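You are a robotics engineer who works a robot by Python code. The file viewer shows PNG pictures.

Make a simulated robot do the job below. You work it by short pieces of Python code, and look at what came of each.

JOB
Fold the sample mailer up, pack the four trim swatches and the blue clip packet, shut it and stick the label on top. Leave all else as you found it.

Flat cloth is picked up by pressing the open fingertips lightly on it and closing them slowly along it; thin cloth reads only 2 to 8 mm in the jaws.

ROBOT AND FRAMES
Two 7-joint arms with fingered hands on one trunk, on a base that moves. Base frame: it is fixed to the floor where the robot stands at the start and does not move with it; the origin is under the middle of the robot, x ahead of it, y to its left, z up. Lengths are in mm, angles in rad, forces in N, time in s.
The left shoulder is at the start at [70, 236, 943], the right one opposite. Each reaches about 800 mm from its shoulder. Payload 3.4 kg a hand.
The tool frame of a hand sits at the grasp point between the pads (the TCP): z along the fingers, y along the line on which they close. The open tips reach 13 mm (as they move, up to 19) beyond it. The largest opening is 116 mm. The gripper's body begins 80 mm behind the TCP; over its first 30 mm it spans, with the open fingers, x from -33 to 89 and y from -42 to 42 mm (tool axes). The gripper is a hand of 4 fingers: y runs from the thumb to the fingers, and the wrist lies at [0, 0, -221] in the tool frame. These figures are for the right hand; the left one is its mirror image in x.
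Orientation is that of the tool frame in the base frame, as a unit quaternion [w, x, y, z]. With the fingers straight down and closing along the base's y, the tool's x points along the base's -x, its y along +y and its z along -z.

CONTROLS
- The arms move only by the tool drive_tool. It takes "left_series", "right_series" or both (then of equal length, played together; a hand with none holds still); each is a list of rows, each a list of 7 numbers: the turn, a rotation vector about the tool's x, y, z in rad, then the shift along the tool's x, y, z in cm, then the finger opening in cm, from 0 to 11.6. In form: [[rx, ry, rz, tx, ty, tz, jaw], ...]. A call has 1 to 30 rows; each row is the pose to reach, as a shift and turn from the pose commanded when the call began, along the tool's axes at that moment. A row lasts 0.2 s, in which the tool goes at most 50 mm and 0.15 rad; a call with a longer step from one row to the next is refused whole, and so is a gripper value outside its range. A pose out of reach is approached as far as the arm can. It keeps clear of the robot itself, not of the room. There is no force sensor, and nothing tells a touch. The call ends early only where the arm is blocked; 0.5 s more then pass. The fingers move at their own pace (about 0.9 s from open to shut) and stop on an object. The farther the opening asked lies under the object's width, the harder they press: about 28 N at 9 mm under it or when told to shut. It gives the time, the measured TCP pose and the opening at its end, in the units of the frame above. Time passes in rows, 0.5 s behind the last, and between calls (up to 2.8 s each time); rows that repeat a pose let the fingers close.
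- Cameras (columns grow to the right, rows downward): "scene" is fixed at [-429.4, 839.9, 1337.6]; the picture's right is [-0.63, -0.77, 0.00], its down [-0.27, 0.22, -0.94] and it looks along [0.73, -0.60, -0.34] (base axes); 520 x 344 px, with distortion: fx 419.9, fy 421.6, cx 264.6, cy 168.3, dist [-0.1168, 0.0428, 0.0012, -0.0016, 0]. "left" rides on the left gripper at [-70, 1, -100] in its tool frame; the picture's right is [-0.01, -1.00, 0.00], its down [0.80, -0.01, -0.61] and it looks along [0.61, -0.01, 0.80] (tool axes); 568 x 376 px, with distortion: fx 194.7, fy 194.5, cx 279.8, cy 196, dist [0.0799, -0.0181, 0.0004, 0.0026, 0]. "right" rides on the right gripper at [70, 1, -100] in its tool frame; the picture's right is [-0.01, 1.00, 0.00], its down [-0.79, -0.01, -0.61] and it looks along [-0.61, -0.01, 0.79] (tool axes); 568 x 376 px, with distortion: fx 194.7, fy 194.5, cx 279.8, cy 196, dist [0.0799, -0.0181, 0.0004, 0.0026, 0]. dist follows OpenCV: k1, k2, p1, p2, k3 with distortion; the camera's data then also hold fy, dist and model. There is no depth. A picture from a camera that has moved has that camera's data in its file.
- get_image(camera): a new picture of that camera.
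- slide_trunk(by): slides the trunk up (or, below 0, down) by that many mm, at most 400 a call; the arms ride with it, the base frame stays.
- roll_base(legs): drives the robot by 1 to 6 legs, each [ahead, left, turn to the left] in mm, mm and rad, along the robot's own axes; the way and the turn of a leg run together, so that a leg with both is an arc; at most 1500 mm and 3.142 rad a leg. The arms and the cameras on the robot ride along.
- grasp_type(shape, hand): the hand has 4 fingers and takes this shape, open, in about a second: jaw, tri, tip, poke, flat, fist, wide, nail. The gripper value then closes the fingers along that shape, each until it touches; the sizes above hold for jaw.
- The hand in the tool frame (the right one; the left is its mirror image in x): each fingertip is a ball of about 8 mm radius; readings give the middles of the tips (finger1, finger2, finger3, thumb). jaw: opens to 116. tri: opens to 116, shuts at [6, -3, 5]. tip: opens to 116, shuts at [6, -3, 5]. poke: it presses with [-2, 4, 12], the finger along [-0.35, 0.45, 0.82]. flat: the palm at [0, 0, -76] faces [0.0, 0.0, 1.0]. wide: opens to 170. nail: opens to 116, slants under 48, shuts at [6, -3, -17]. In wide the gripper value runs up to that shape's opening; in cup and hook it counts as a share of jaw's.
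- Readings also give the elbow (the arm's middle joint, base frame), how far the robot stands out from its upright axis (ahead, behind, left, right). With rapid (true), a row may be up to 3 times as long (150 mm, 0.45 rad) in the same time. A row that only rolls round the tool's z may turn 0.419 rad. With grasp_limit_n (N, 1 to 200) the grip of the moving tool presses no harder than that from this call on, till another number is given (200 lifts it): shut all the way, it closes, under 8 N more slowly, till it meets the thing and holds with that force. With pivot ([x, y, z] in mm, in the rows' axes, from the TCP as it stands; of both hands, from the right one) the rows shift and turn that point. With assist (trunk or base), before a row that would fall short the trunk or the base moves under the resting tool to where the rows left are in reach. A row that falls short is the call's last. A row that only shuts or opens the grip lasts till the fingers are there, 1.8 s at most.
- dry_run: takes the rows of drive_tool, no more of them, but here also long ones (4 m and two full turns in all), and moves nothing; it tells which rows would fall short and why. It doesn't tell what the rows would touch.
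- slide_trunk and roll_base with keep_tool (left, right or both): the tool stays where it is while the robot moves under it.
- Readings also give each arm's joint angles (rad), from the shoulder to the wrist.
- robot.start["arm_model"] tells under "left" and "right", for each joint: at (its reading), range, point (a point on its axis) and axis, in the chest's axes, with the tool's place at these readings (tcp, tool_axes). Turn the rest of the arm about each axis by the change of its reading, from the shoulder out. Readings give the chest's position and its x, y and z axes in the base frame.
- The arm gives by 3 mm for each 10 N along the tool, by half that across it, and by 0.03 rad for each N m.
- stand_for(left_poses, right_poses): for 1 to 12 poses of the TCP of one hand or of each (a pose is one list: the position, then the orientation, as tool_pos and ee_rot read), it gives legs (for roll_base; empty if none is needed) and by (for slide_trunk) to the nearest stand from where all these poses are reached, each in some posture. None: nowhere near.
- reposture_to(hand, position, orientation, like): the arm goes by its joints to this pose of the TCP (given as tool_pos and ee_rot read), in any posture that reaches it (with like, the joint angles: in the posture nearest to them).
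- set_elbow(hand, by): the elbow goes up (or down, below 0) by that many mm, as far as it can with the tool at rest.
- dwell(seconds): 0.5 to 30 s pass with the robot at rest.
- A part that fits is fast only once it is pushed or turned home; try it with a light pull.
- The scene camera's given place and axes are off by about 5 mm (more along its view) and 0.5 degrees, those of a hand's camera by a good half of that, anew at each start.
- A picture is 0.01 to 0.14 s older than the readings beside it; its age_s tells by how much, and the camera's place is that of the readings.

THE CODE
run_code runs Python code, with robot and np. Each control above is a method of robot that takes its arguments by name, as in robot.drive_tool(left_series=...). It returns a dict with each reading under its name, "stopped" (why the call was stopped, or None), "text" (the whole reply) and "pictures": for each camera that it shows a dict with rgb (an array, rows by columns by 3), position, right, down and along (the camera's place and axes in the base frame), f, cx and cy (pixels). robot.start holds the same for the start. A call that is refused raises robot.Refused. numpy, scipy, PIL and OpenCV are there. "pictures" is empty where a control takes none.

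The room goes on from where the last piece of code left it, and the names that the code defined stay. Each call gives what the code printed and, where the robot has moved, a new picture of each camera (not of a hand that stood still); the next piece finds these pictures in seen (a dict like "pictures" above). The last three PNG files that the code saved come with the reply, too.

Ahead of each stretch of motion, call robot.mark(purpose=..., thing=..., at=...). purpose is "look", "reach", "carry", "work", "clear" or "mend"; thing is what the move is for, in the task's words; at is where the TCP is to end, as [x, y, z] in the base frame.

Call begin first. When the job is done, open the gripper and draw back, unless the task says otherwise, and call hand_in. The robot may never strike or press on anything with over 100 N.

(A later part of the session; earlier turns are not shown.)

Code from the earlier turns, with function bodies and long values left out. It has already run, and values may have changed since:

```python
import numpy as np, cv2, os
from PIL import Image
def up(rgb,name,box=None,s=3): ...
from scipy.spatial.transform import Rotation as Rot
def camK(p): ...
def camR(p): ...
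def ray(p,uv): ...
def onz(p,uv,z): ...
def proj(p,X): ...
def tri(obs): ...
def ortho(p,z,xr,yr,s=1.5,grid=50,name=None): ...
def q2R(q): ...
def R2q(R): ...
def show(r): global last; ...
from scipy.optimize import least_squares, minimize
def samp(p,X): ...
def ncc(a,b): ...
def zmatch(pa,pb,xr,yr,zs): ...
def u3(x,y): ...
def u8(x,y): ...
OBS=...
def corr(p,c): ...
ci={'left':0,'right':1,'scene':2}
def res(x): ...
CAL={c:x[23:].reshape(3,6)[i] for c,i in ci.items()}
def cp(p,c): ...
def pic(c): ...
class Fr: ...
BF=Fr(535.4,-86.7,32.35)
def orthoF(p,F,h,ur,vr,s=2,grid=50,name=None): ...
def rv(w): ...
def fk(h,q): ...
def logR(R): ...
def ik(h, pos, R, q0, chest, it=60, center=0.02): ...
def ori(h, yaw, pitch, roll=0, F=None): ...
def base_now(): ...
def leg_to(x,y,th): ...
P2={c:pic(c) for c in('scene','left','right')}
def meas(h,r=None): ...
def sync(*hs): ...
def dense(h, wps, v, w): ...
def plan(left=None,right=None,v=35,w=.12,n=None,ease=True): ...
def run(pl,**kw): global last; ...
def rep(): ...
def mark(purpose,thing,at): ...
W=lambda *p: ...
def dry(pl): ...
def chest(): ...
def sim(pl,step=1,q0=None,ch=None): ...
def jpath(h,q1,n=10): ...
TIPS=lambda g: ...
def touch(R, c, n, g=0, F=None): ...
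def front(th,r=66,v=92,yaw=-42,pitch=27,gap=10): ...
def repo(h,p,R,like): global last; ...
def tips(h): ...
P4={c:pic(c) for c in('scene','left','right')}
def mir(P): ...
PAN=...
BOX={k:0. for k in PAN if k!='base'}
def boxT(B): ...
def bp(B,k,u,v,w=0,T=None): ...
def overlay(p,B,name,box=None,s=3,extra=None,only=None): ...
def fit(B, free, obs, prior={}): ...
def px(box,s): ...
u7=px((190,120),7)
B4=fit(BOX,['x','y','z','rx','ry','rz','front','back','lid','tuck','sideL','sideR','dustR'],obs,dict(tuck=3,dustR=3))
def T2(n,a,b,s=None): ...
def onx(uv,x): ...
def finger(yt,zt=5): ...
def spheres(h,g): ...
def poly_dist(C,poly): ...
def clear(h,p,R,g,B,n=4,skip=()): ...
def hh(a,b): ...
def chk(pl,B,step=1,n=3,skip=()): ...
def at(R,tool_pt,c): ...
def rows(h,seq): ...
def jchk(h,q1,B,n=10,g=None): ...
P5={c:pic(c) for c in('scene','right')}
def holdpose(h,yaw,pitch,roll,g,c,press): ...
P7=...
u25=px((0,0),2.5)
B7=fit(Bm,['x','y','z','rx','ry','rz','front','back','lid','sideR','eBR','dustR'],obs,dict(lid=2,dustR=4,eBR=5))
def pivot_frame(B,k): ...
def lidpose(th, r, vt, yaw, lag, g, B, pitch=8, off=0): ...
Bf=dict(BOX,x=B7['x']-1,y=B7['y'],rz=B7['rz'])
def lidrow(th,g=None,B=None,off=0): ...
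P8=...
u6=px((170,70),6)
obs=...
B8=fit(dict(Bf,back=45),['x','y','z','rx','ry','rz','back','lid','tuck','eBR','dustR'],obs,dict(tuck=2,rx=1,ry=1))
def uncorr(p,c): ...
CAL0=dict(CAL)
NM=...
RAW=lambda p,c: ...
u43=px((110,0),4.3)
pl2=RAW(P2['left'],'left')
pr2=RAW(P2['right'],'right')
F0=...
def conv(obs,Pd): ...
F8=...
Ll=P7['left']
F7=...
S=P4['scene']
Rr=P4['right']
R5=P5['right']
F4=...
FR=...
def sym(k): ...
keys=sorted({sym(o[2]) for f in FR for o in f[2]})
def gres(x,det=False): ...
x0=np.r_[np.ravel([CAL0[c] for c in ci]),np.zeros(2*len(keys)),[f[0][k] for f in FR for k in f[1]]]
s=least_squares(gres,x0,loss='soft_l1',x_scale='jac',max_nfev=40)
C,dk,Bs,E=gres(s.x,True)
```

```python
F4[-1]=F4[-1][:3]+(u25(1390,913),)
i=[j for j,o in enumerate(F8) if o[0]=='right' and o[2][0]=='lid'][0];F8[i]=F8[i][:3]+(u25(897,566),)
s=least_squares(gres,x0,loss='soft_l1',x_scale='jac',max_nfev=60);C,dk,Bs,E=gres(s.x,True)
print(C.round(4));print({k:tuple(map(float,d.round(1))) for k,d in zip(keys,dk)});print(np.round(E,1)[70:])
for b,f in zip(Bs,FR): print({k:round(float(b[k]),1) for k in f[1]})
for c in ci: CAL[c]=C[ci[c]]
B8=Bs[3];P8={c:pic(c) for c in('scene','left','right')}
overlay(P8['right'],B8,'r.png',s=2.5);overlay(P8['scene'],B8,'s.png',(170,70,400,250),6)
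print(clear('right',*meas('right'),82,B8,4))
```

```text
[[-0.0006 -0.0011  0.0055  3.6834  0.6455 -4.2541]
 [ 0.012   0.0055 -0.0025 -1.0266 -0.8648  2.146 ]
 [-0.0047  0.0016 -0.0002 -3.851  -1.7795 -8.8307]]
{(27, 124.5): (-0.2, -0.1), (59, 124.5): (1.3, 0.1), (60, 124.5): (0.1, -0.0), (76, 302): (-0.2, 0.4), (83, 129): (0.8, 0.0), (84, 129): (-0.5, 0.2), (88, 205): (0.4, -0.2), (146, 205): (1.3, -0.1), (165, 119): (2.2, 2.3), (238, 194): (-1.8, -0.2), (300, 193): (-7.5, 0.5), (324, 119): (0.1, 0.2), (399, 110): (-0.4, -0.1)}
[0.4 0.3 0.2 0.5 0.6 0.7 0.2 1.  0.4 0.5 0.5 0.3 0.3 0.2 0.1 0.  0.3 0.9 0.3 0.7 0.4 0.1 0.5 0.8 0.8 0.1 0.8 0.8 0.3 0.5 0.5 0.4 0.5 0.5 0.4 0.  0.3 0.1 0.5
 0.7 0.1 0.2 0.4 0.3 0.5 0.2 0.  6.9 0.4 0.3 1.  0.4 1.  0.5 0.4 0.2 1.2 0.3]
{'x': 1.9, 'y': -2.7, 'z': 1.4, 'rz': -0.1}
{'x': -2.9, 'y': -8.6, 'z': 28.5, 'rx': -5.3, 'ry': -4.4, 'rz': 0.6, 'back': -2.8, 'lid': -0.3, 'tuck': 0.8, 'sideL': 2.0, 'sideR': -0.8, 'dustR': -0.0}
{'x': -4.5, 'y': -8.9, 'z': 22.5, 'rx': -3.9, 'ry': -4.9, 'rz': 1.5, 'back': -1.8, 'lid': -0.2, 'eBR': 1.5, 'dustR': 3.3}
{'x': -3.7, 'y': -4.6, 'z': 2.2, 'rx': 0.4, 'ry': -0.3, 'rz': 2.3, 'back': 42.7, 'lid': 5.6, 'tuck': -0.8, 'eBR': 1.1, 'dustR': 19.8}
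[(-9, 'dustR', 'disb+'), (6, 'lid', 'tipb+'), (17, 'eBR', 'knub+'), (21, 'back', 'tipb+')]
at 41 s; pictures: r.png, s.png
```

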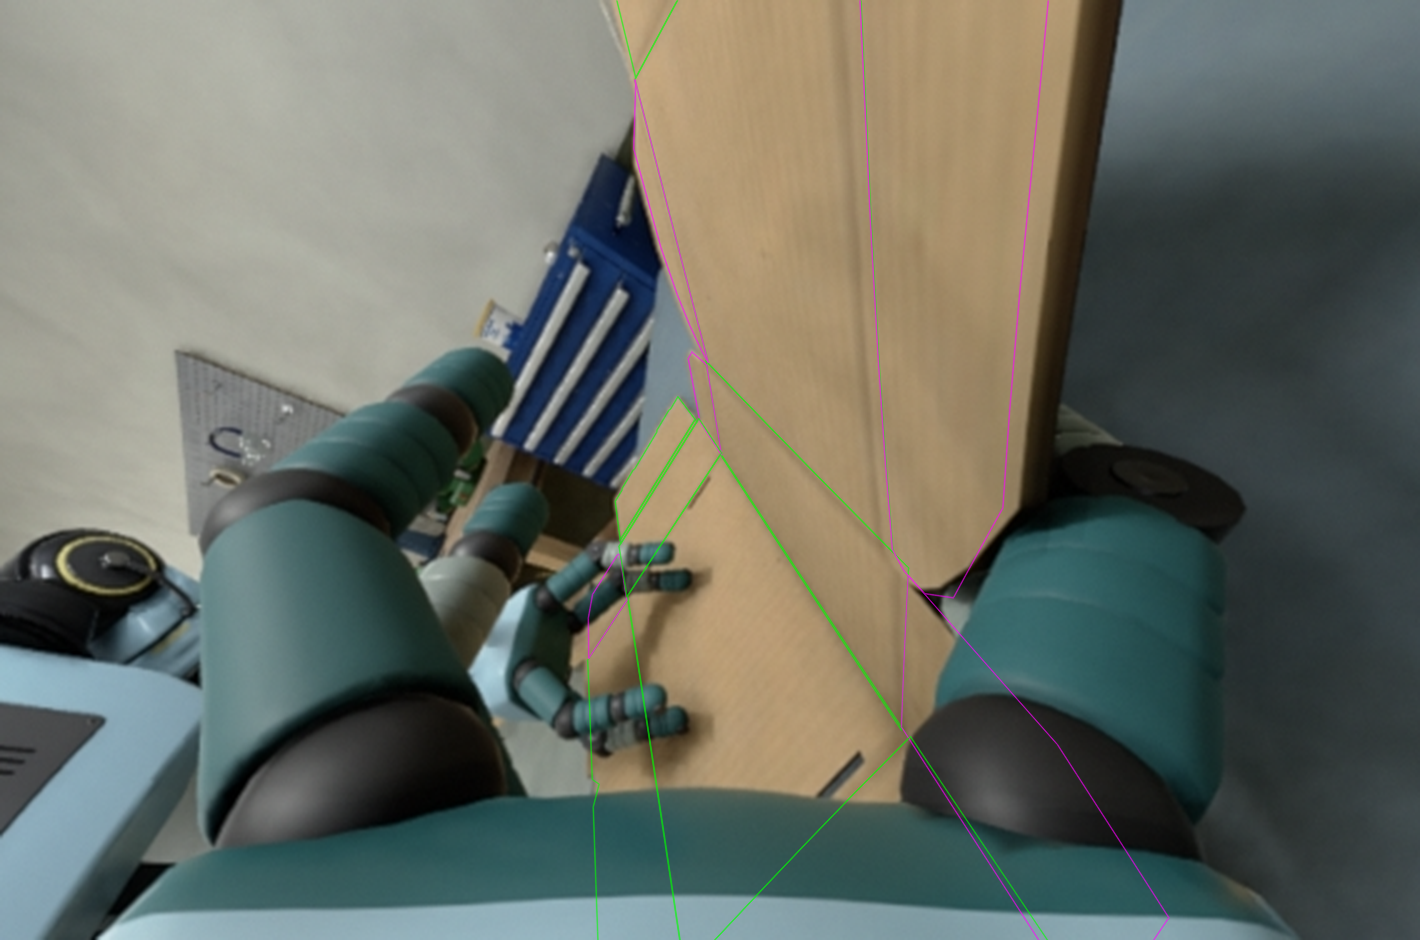

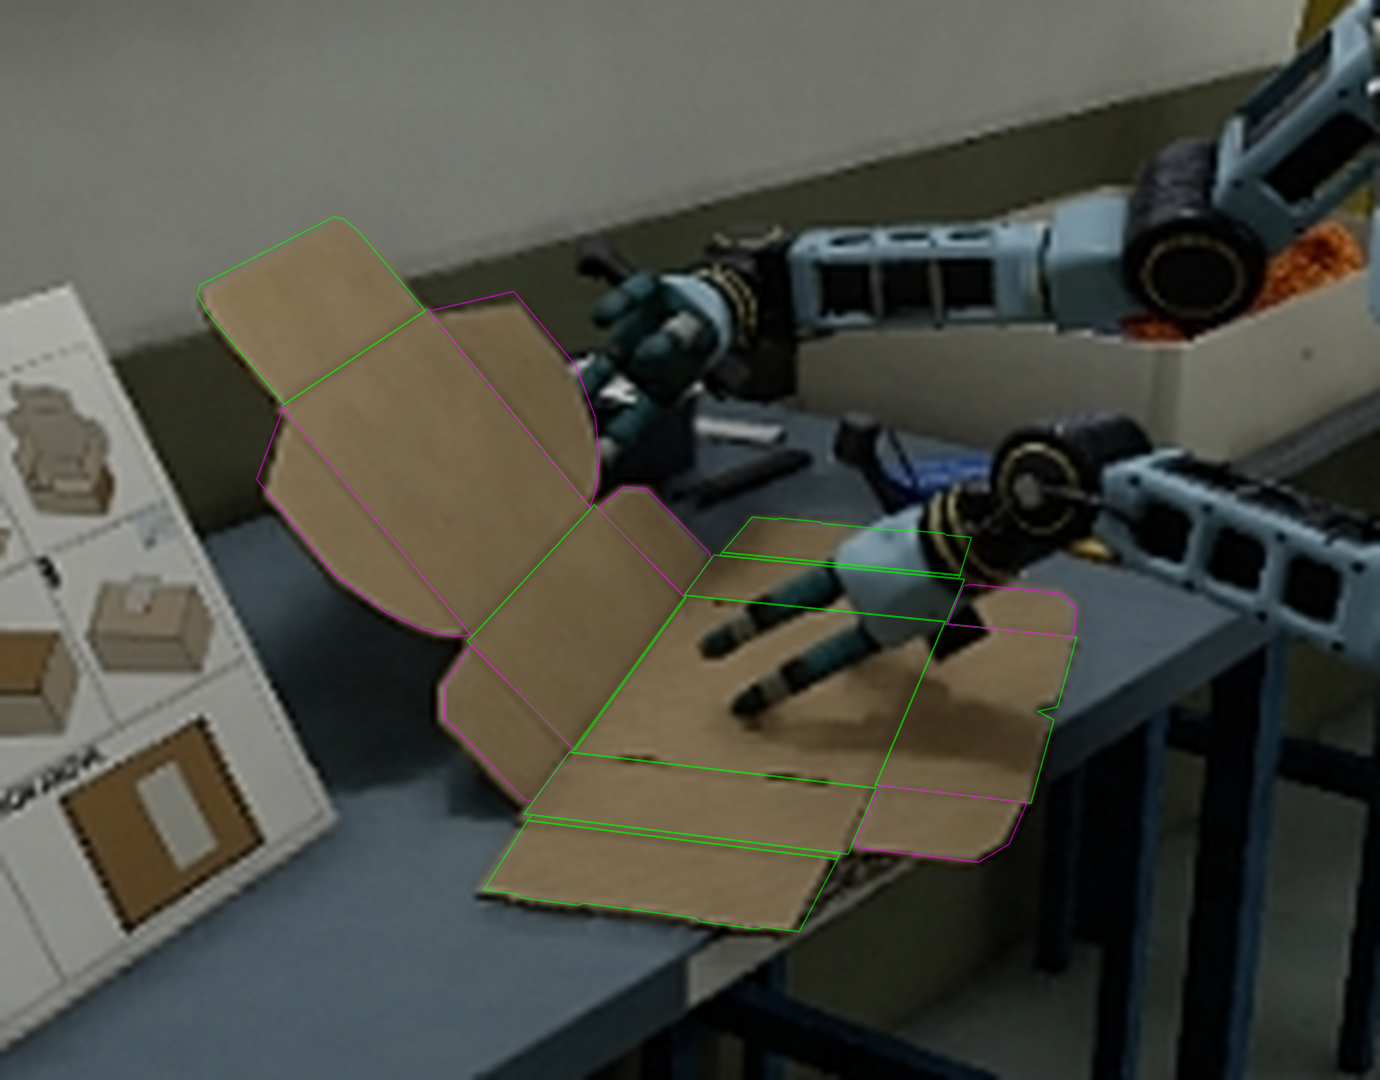

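```python
PAN['dustL']=PAN['dustL'][:3]+([(167,119),(170,130),(185,155),(205,176),(236,194),(293,194),(321,121),(324,119)],);PAN['dustR']=PAN['dustR'][:3]+(mir(PAN['dustL'][3]),)
Bf=dict(BOX,x=-3.7,y=-4.8,z=2.,rz=2.)
def lidrow(th,g=None,B=None,off=0):
    yaw=np.interp(th,[15,25,40,51,70,90,120],[65,69,74,77.5,86,92,93]);lag=np.interp(th,[15,25,60,90],[13,15,15,10]);pit=np.interp(th,[15,25,60,100],[10,7,6,10])
    return lidpose(th,128,np.interp(th,[51,80],[-130,-122]),yaw,lag,g,B or Bf,pit,off)
Rs=[lidrow(th,g) for th,g in[(54,78),(61,70),(68,62),(75,55),(82,50),(89,50),(96,50),(103,50),(110,50),(115,50),(118,50)]]
pl={'right':Rs};ths=[54,61,68,75,82,89,96,103,110,115,118]
chk(pl,lambda i:dict(Bf,back=ths[i]-3,lid=6),step=2,n=4);print(clear('left',*meas('left'),80,dict(Bf,back=116,lid=7),3,skip=('base','table')))
if dry(pl):
    mark('work','sample mailer back wall and lid',Rs[-1][0]);run(pl)
    P9={c:pic(c) for c in('scene','left','right')}
    overlay(P9['right'],dict(Bf,back=115,lid=5),'r.png',s=2.5);overlay(P9['scene'],dict(Bf,back=115,lid=5),'s.png',(170,40,400,250),5)
```

```text
r 0 [ 140. -123.  133.] [(-8, 'dustR', 'proc+'), (2, 'lid', 'tipb+'), (16, 'eBR', 'knub+'), (20, 'back', 'tipb+')] hands 164
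r 2 [ 112. -125.  137.] [(-6, 'dustR', 'proc+'), (1, 'lid', 'tipb+'), (20, 'back', 'tipb+'), (22, 'eBR', 'knub+')] hands 142
r 4 [  82. -126.  137.] [(-3, 'dustR', 'tipb+'), (-1, 'lid', 'tipb+'), (20, 'back', 'tipb+'), (23, 'eBR', 'tipb+')] hands 122
r 6 [  49. -130.  132.] [(-3, 'dustR', 'tipb+'), (0, 'lid', 'tipb+'), (20, 'back', 'tipb+'), (23, 'eBR', 'tipb+')] hands 103
r 8 [  18. -132.  120.] [(-3, 'dustR', 'tipb+'), (0, 'lid', 'tipb+'), (20, 'back', 'tipb+'), (23, 'eBR', 'tipb+')] hands 87
r 10 [   2. -134.  110.] [(-3, 'dustR', 'tipb+'), (0, 'lid', 'tipb+'), (20, 'back', 'tipb+'), (23, 'eBR', 'tipb+')] hands 80
[(18, 'lid', 'cam'), (22, 'front', 'midb-'), (28, 'back', 'tipc+')]
rows 11 every row is in reach
Traceback (most recent call last):
  File "code39", line 11, in <module>
    mark('work','sample mailer back wall and lid',Rs[-1][0]);run(pl)
                                                             ~~~^^^^
  File "code12", line 43, in run
    r=robot.drive_tool(**{h+'_series':rows(h,s[i:i+30]) for h,s in pl.items()},**kw);last=r
Refused: row 3 steps farther than a row can; nothing moved
at 41 s; pictures: scene
```

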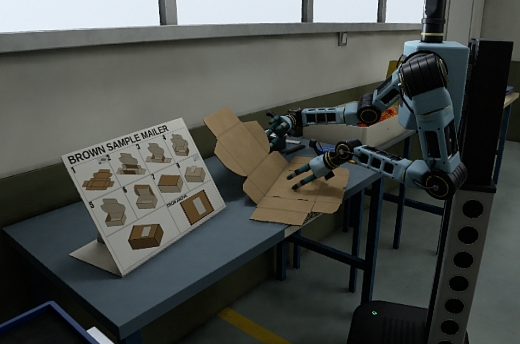

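```python
Rs=[lidrow(th,g) for th,g in[(54,78),(60,71),(66,64),(72,57),(78,50),(84,50),(90,50),(96,50),(102,50),(108,50),(114,50),(118,50)]]
pl={'right':Rs}
mark('work','sample mailer back wall and lid',Rs[-1][0]);run(pl)
P9={c:pic(c) for c in('scene','left','right')}
overlay(P9['right'],dict(Bf,back=115,lid=5),'r.png',s=2.5);overlay(P9['scene'],dict(Bf,back=115,lid=5),'s.png',(170,40,400,250),5)
```

```text
t 44.4
left F [-15.5   1.7  26.9] err [-0.7 -0.3  7.5] rot [-0.006 -0.011  0.004] gap 80.0 q [-0.39 -0.11 -0.54  2.   -0.36 -0.78  1.66] elb [-449.  207.  152.]
right F [   2.9 -132.3  112.4] err [0.5 1.6 2. ] rot [0.001 0.006 0.003] gap 50.4 q [ 0.23  0.51 -0.18  1.38  1.93 -1.57 -0.33] elb [-290. -352.  183.]
at 44 s; pictures: scene, right, r.png, s.png
```

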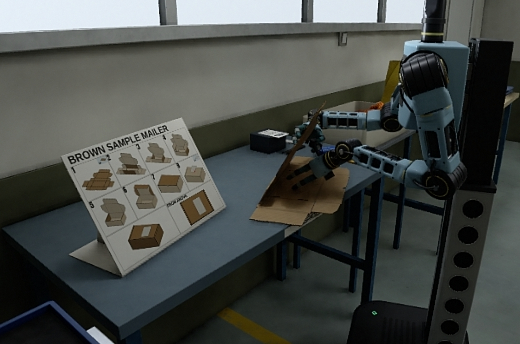

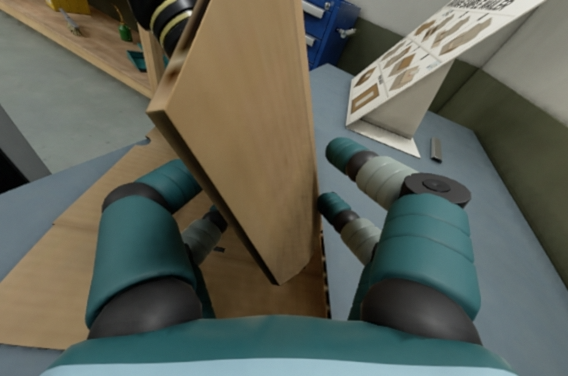

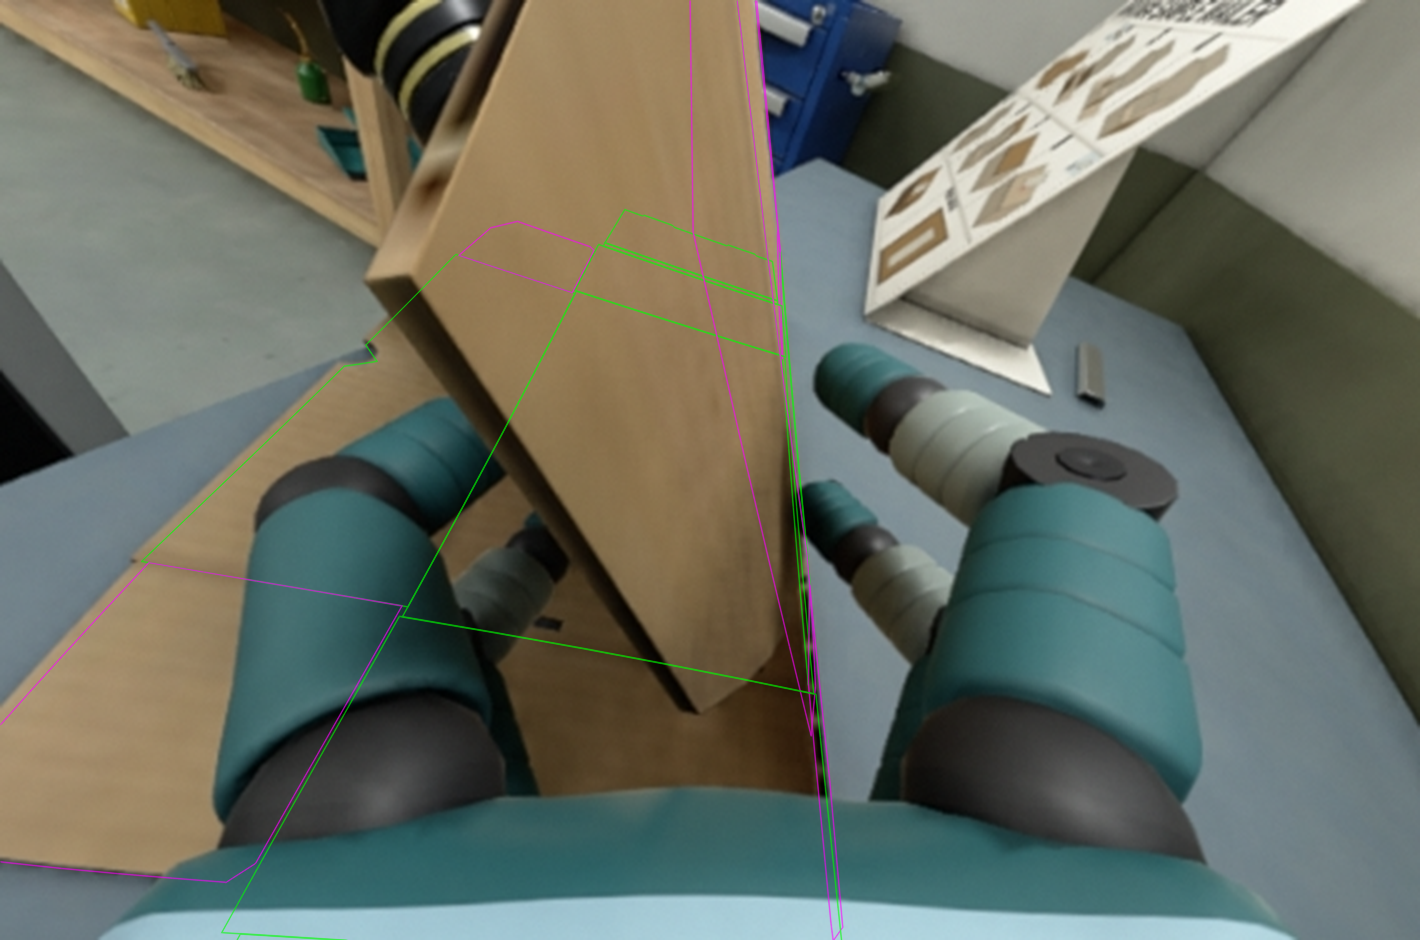

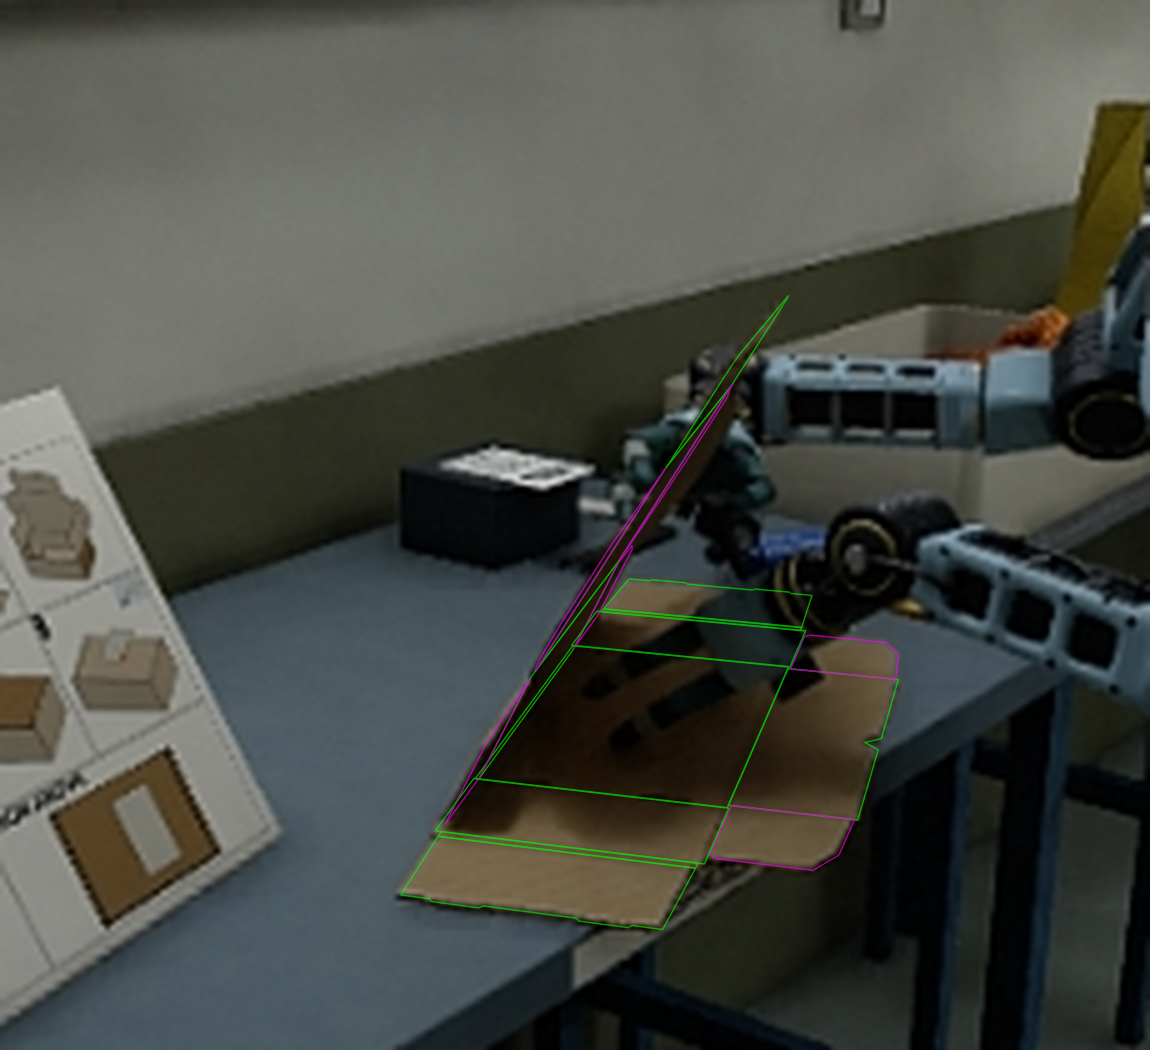

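```python
Rs=[lidrow(th,50) for th in(114,108,102,96,90,86)]
mark('work','sample mailer back wall and lid',Rs[-1][0]);run({'right':Rs})
P10={c:pic(c) for c in('scene','left','right')}
overlay(P10['right'],dict(Bf,back=98,lid=2),'r.png',s=2.5);overlay(P10['scene'],dict(Bf,back=98,lid=2),'s.png',(170,40,400,250),5)
```

```text
t 46.1
left F [-15.2   1.4  26.7] err [-0.4 -0.6  7.3] rot [-0.001 -0.008  0.006] gap 79.1 q [-0.4  -0.12 -0.54  1.99 -0.37 -0.78  1.66] elb [-452.  204.  154.]
right F [  72.  -125.3  136.2] err [-0.4  2.  -0.3] rot [0.001 0.008 0.003] gap 50.2 q [ 0.5   0.44 -0.27  1.1   1.94 -1.57  0.23] elb [-227. -335.  202.]
at 46 s; pictures: scene, right, r.png, s.png
```

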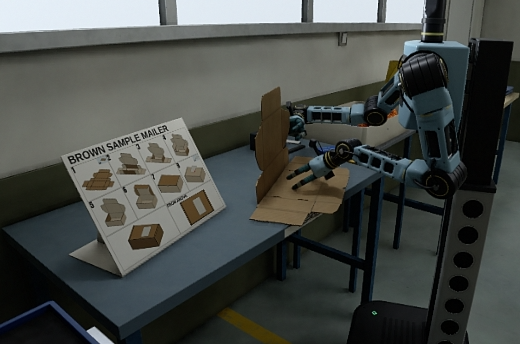

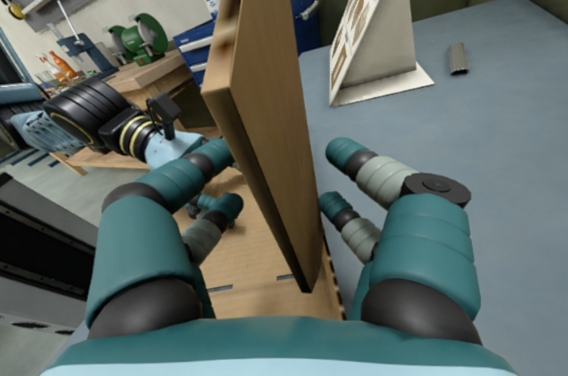

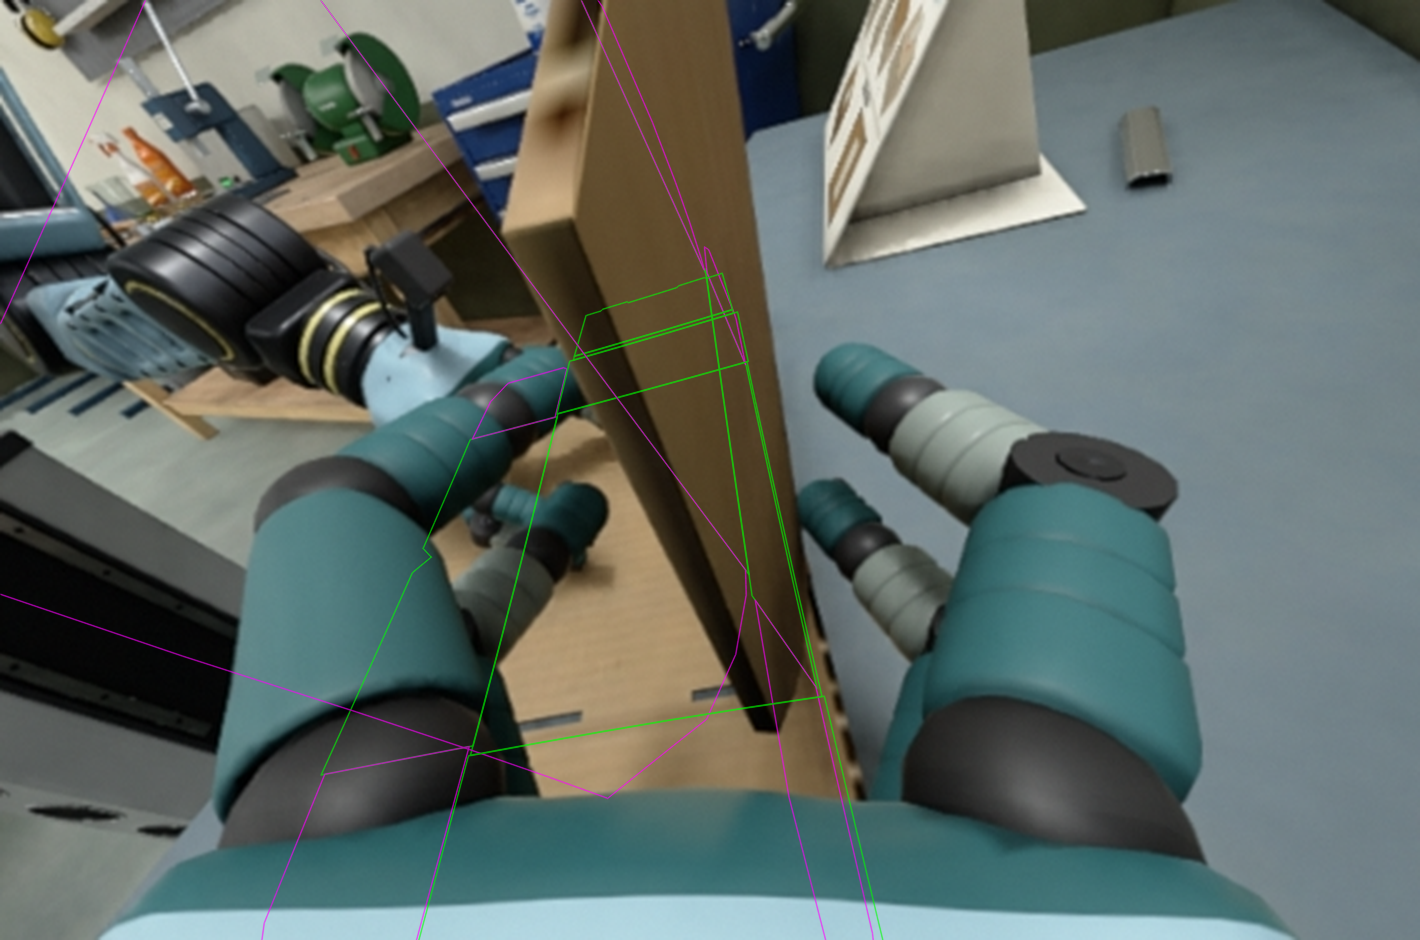

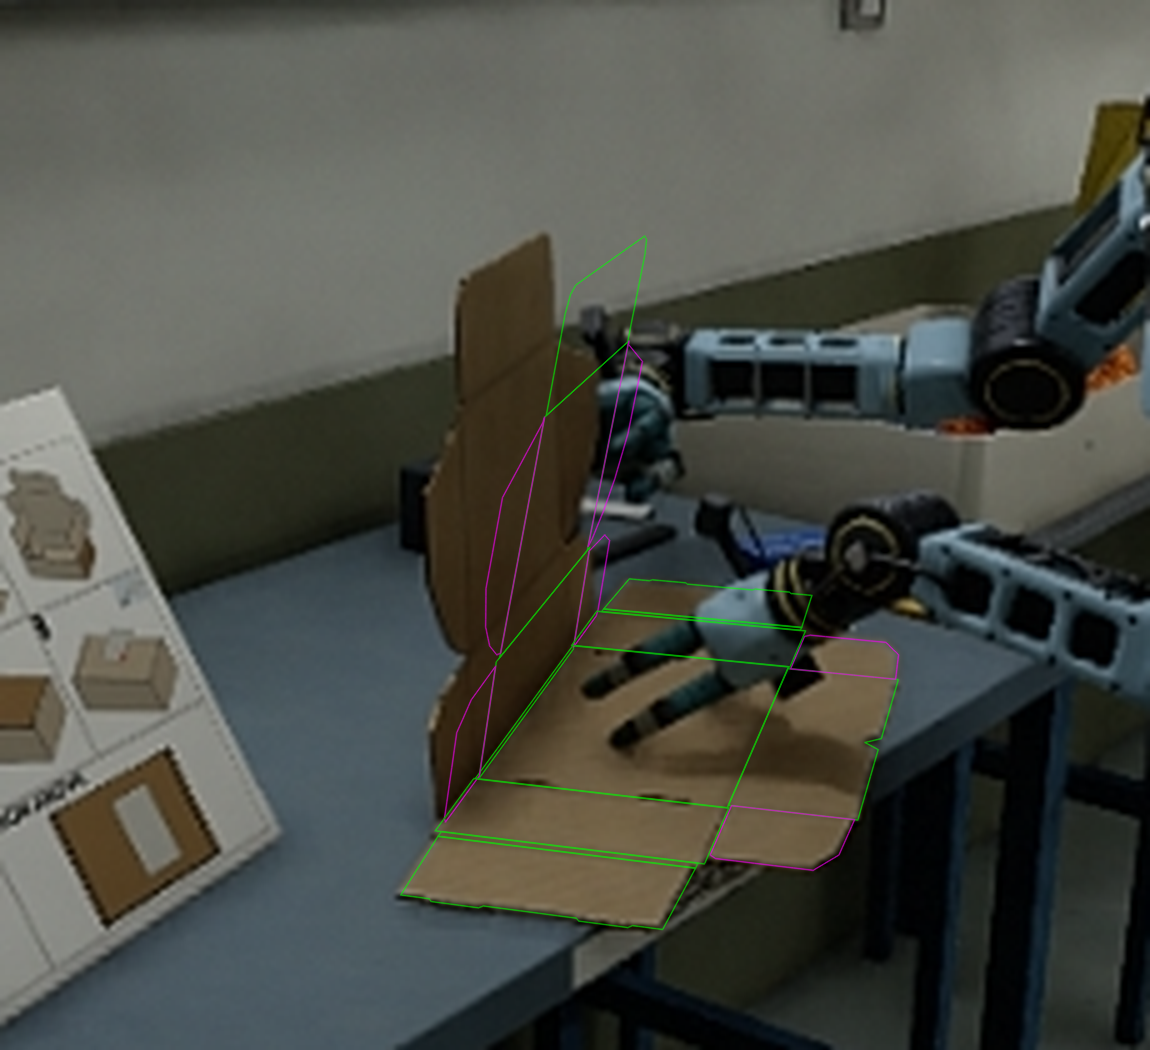

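```python
u5=px((170,40),5);S=P10['scene'];Rr=P10['right']
obs=[(S,('lid',324,119),u5(459,404)),(S,('lid',324,-119),u5(556,341)),(S,('tuck',399,110),u5(460,285)),(S,('tuck',399,-110),u5(547,234)),(S,('lid',165,119),u5(467,654)),(S,('dustL',293,194),u5(424,492)),(S,('eBL',146,205),u5(430,730)),(Rr,('dustR',236,-194),u25(505,233))]
B10=fit(dict(Bf,back=86,lid=2),['back','lid','dustR'],obs)
Rs=[lidrow(th,50) for th in(82,76,70,66)]
mark('work','sample mailer back wall and lid',Rs[-1][0]);run({'right':Rs})
P11={c:pic(c) for c in('scene','left','right')}
overlay(P11['right'],dict(Bf,back=75,lid=0),'r.png',s=2.5);overlay(P11['scene'],dict(Bf,back=75,lid=0),'s.png',(170,40,400,250),5)
```

```text
{'back': 95.2, 'lid': -12.7, 'dustR': 120.9} res [ 0.8  1.5  2.1  1.2  5.2  1.3  4.3 42.5]
t 47.5
left F [-15.6   1.7  27. ] err [-0.8 -0.4  7.6] rot [-0.003 -0.01   0.007] gap 79.8 q [-0.39 -0.11 -0.54  2.   -0.36 -0.78  1.66] elb [-448.  206.  153.]
right F [ 121.  -125.6  132.6] err [-0.4 -0.2 -0.1] rot [0.002 0.01  0.005] gap 50.6 q [ 0.63  0.38 -0.29  0.87  1.94 -1.5   0.56] elb [-198. -319.  220.]
at 48 s; pictures: scene, right, r.png, s.png
```

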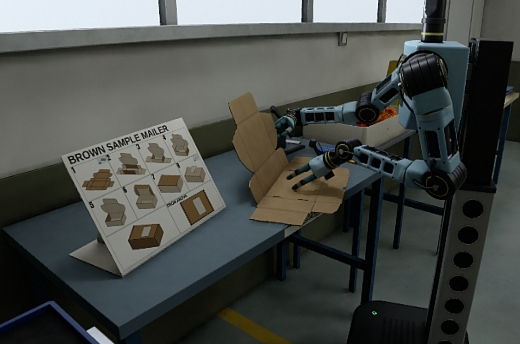

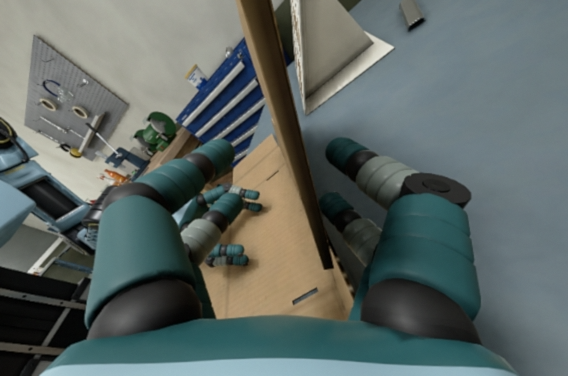

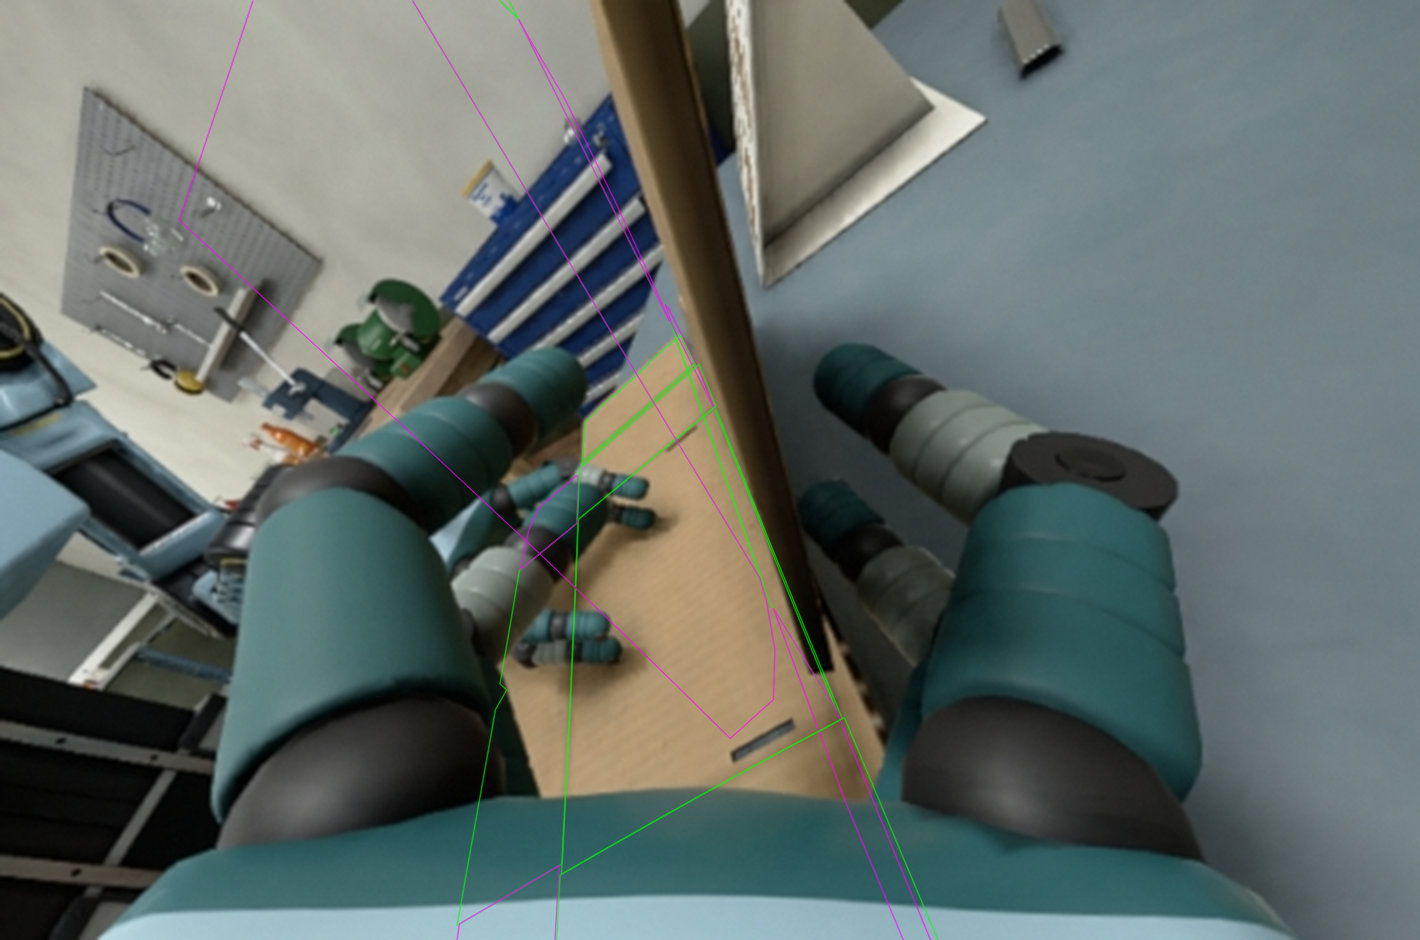

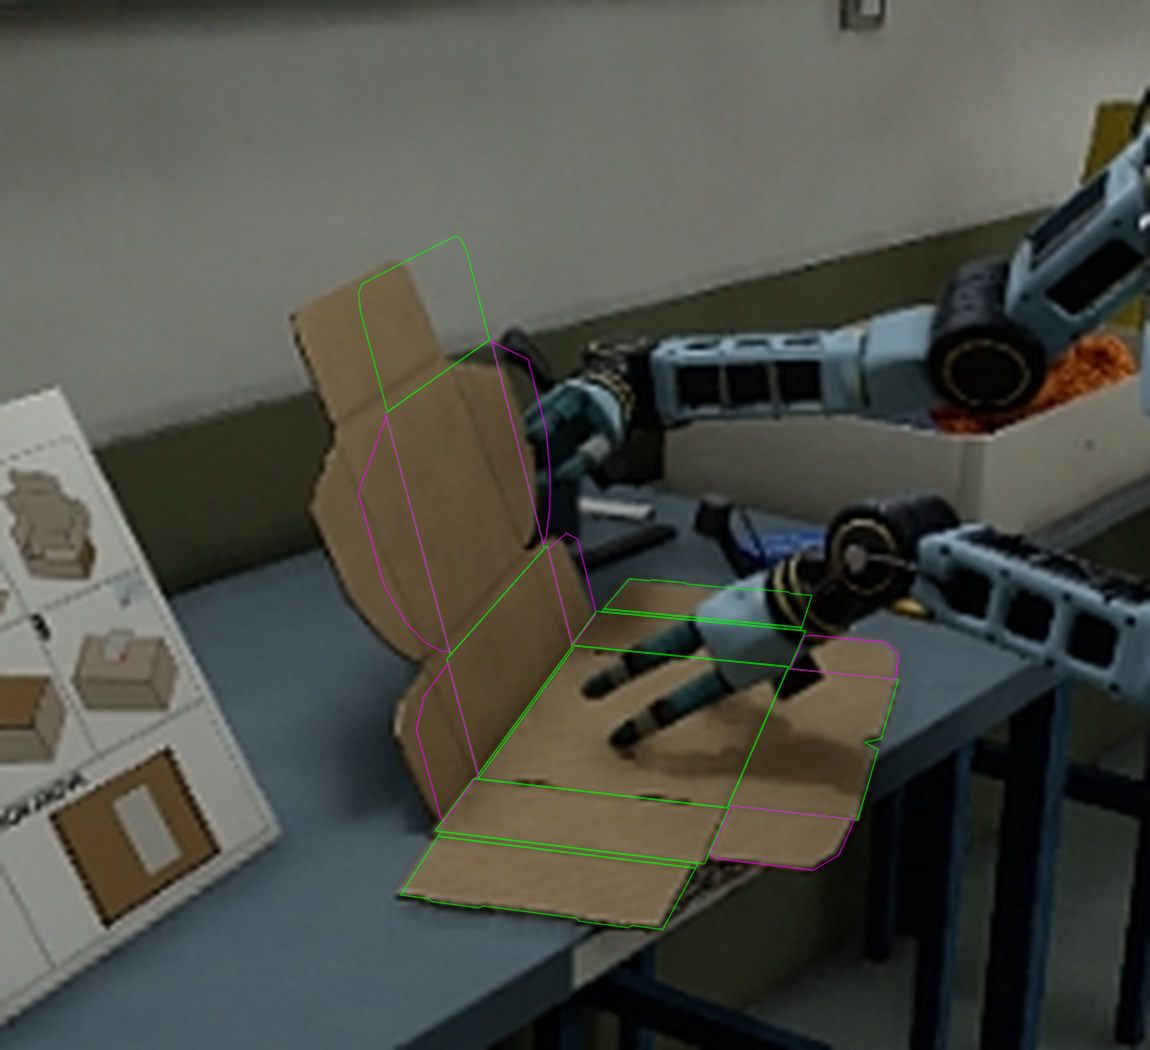

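```python
def crops(ps,box,s,name):
    ims=[np.array(Image.fromarray(p['rgb']).crop(box).resize((int((box[2]-box[0])*s),int((box[3]-box[1])*s)),Image.LANCZOS)) for p in ps]
    im=np.concatenate(ims,1);im=(255*(im/255.)**.6).astype(np.uint8);Image.fromarray(im).save(name)
crops([P11['scene'],P10['scene']],(220,80,310,220),8,'a.png')
overlay(P11['right'],dict(Bf,back=64,lid=1,dustR=3),'r.png',s=2.5)
overlay(P11['left'],dict(Bf,back=64,lid=1,dustR=3),'l.png',s=2.5)
```

```text
at 48 s; pictures: a.png, r.png, l.png
```

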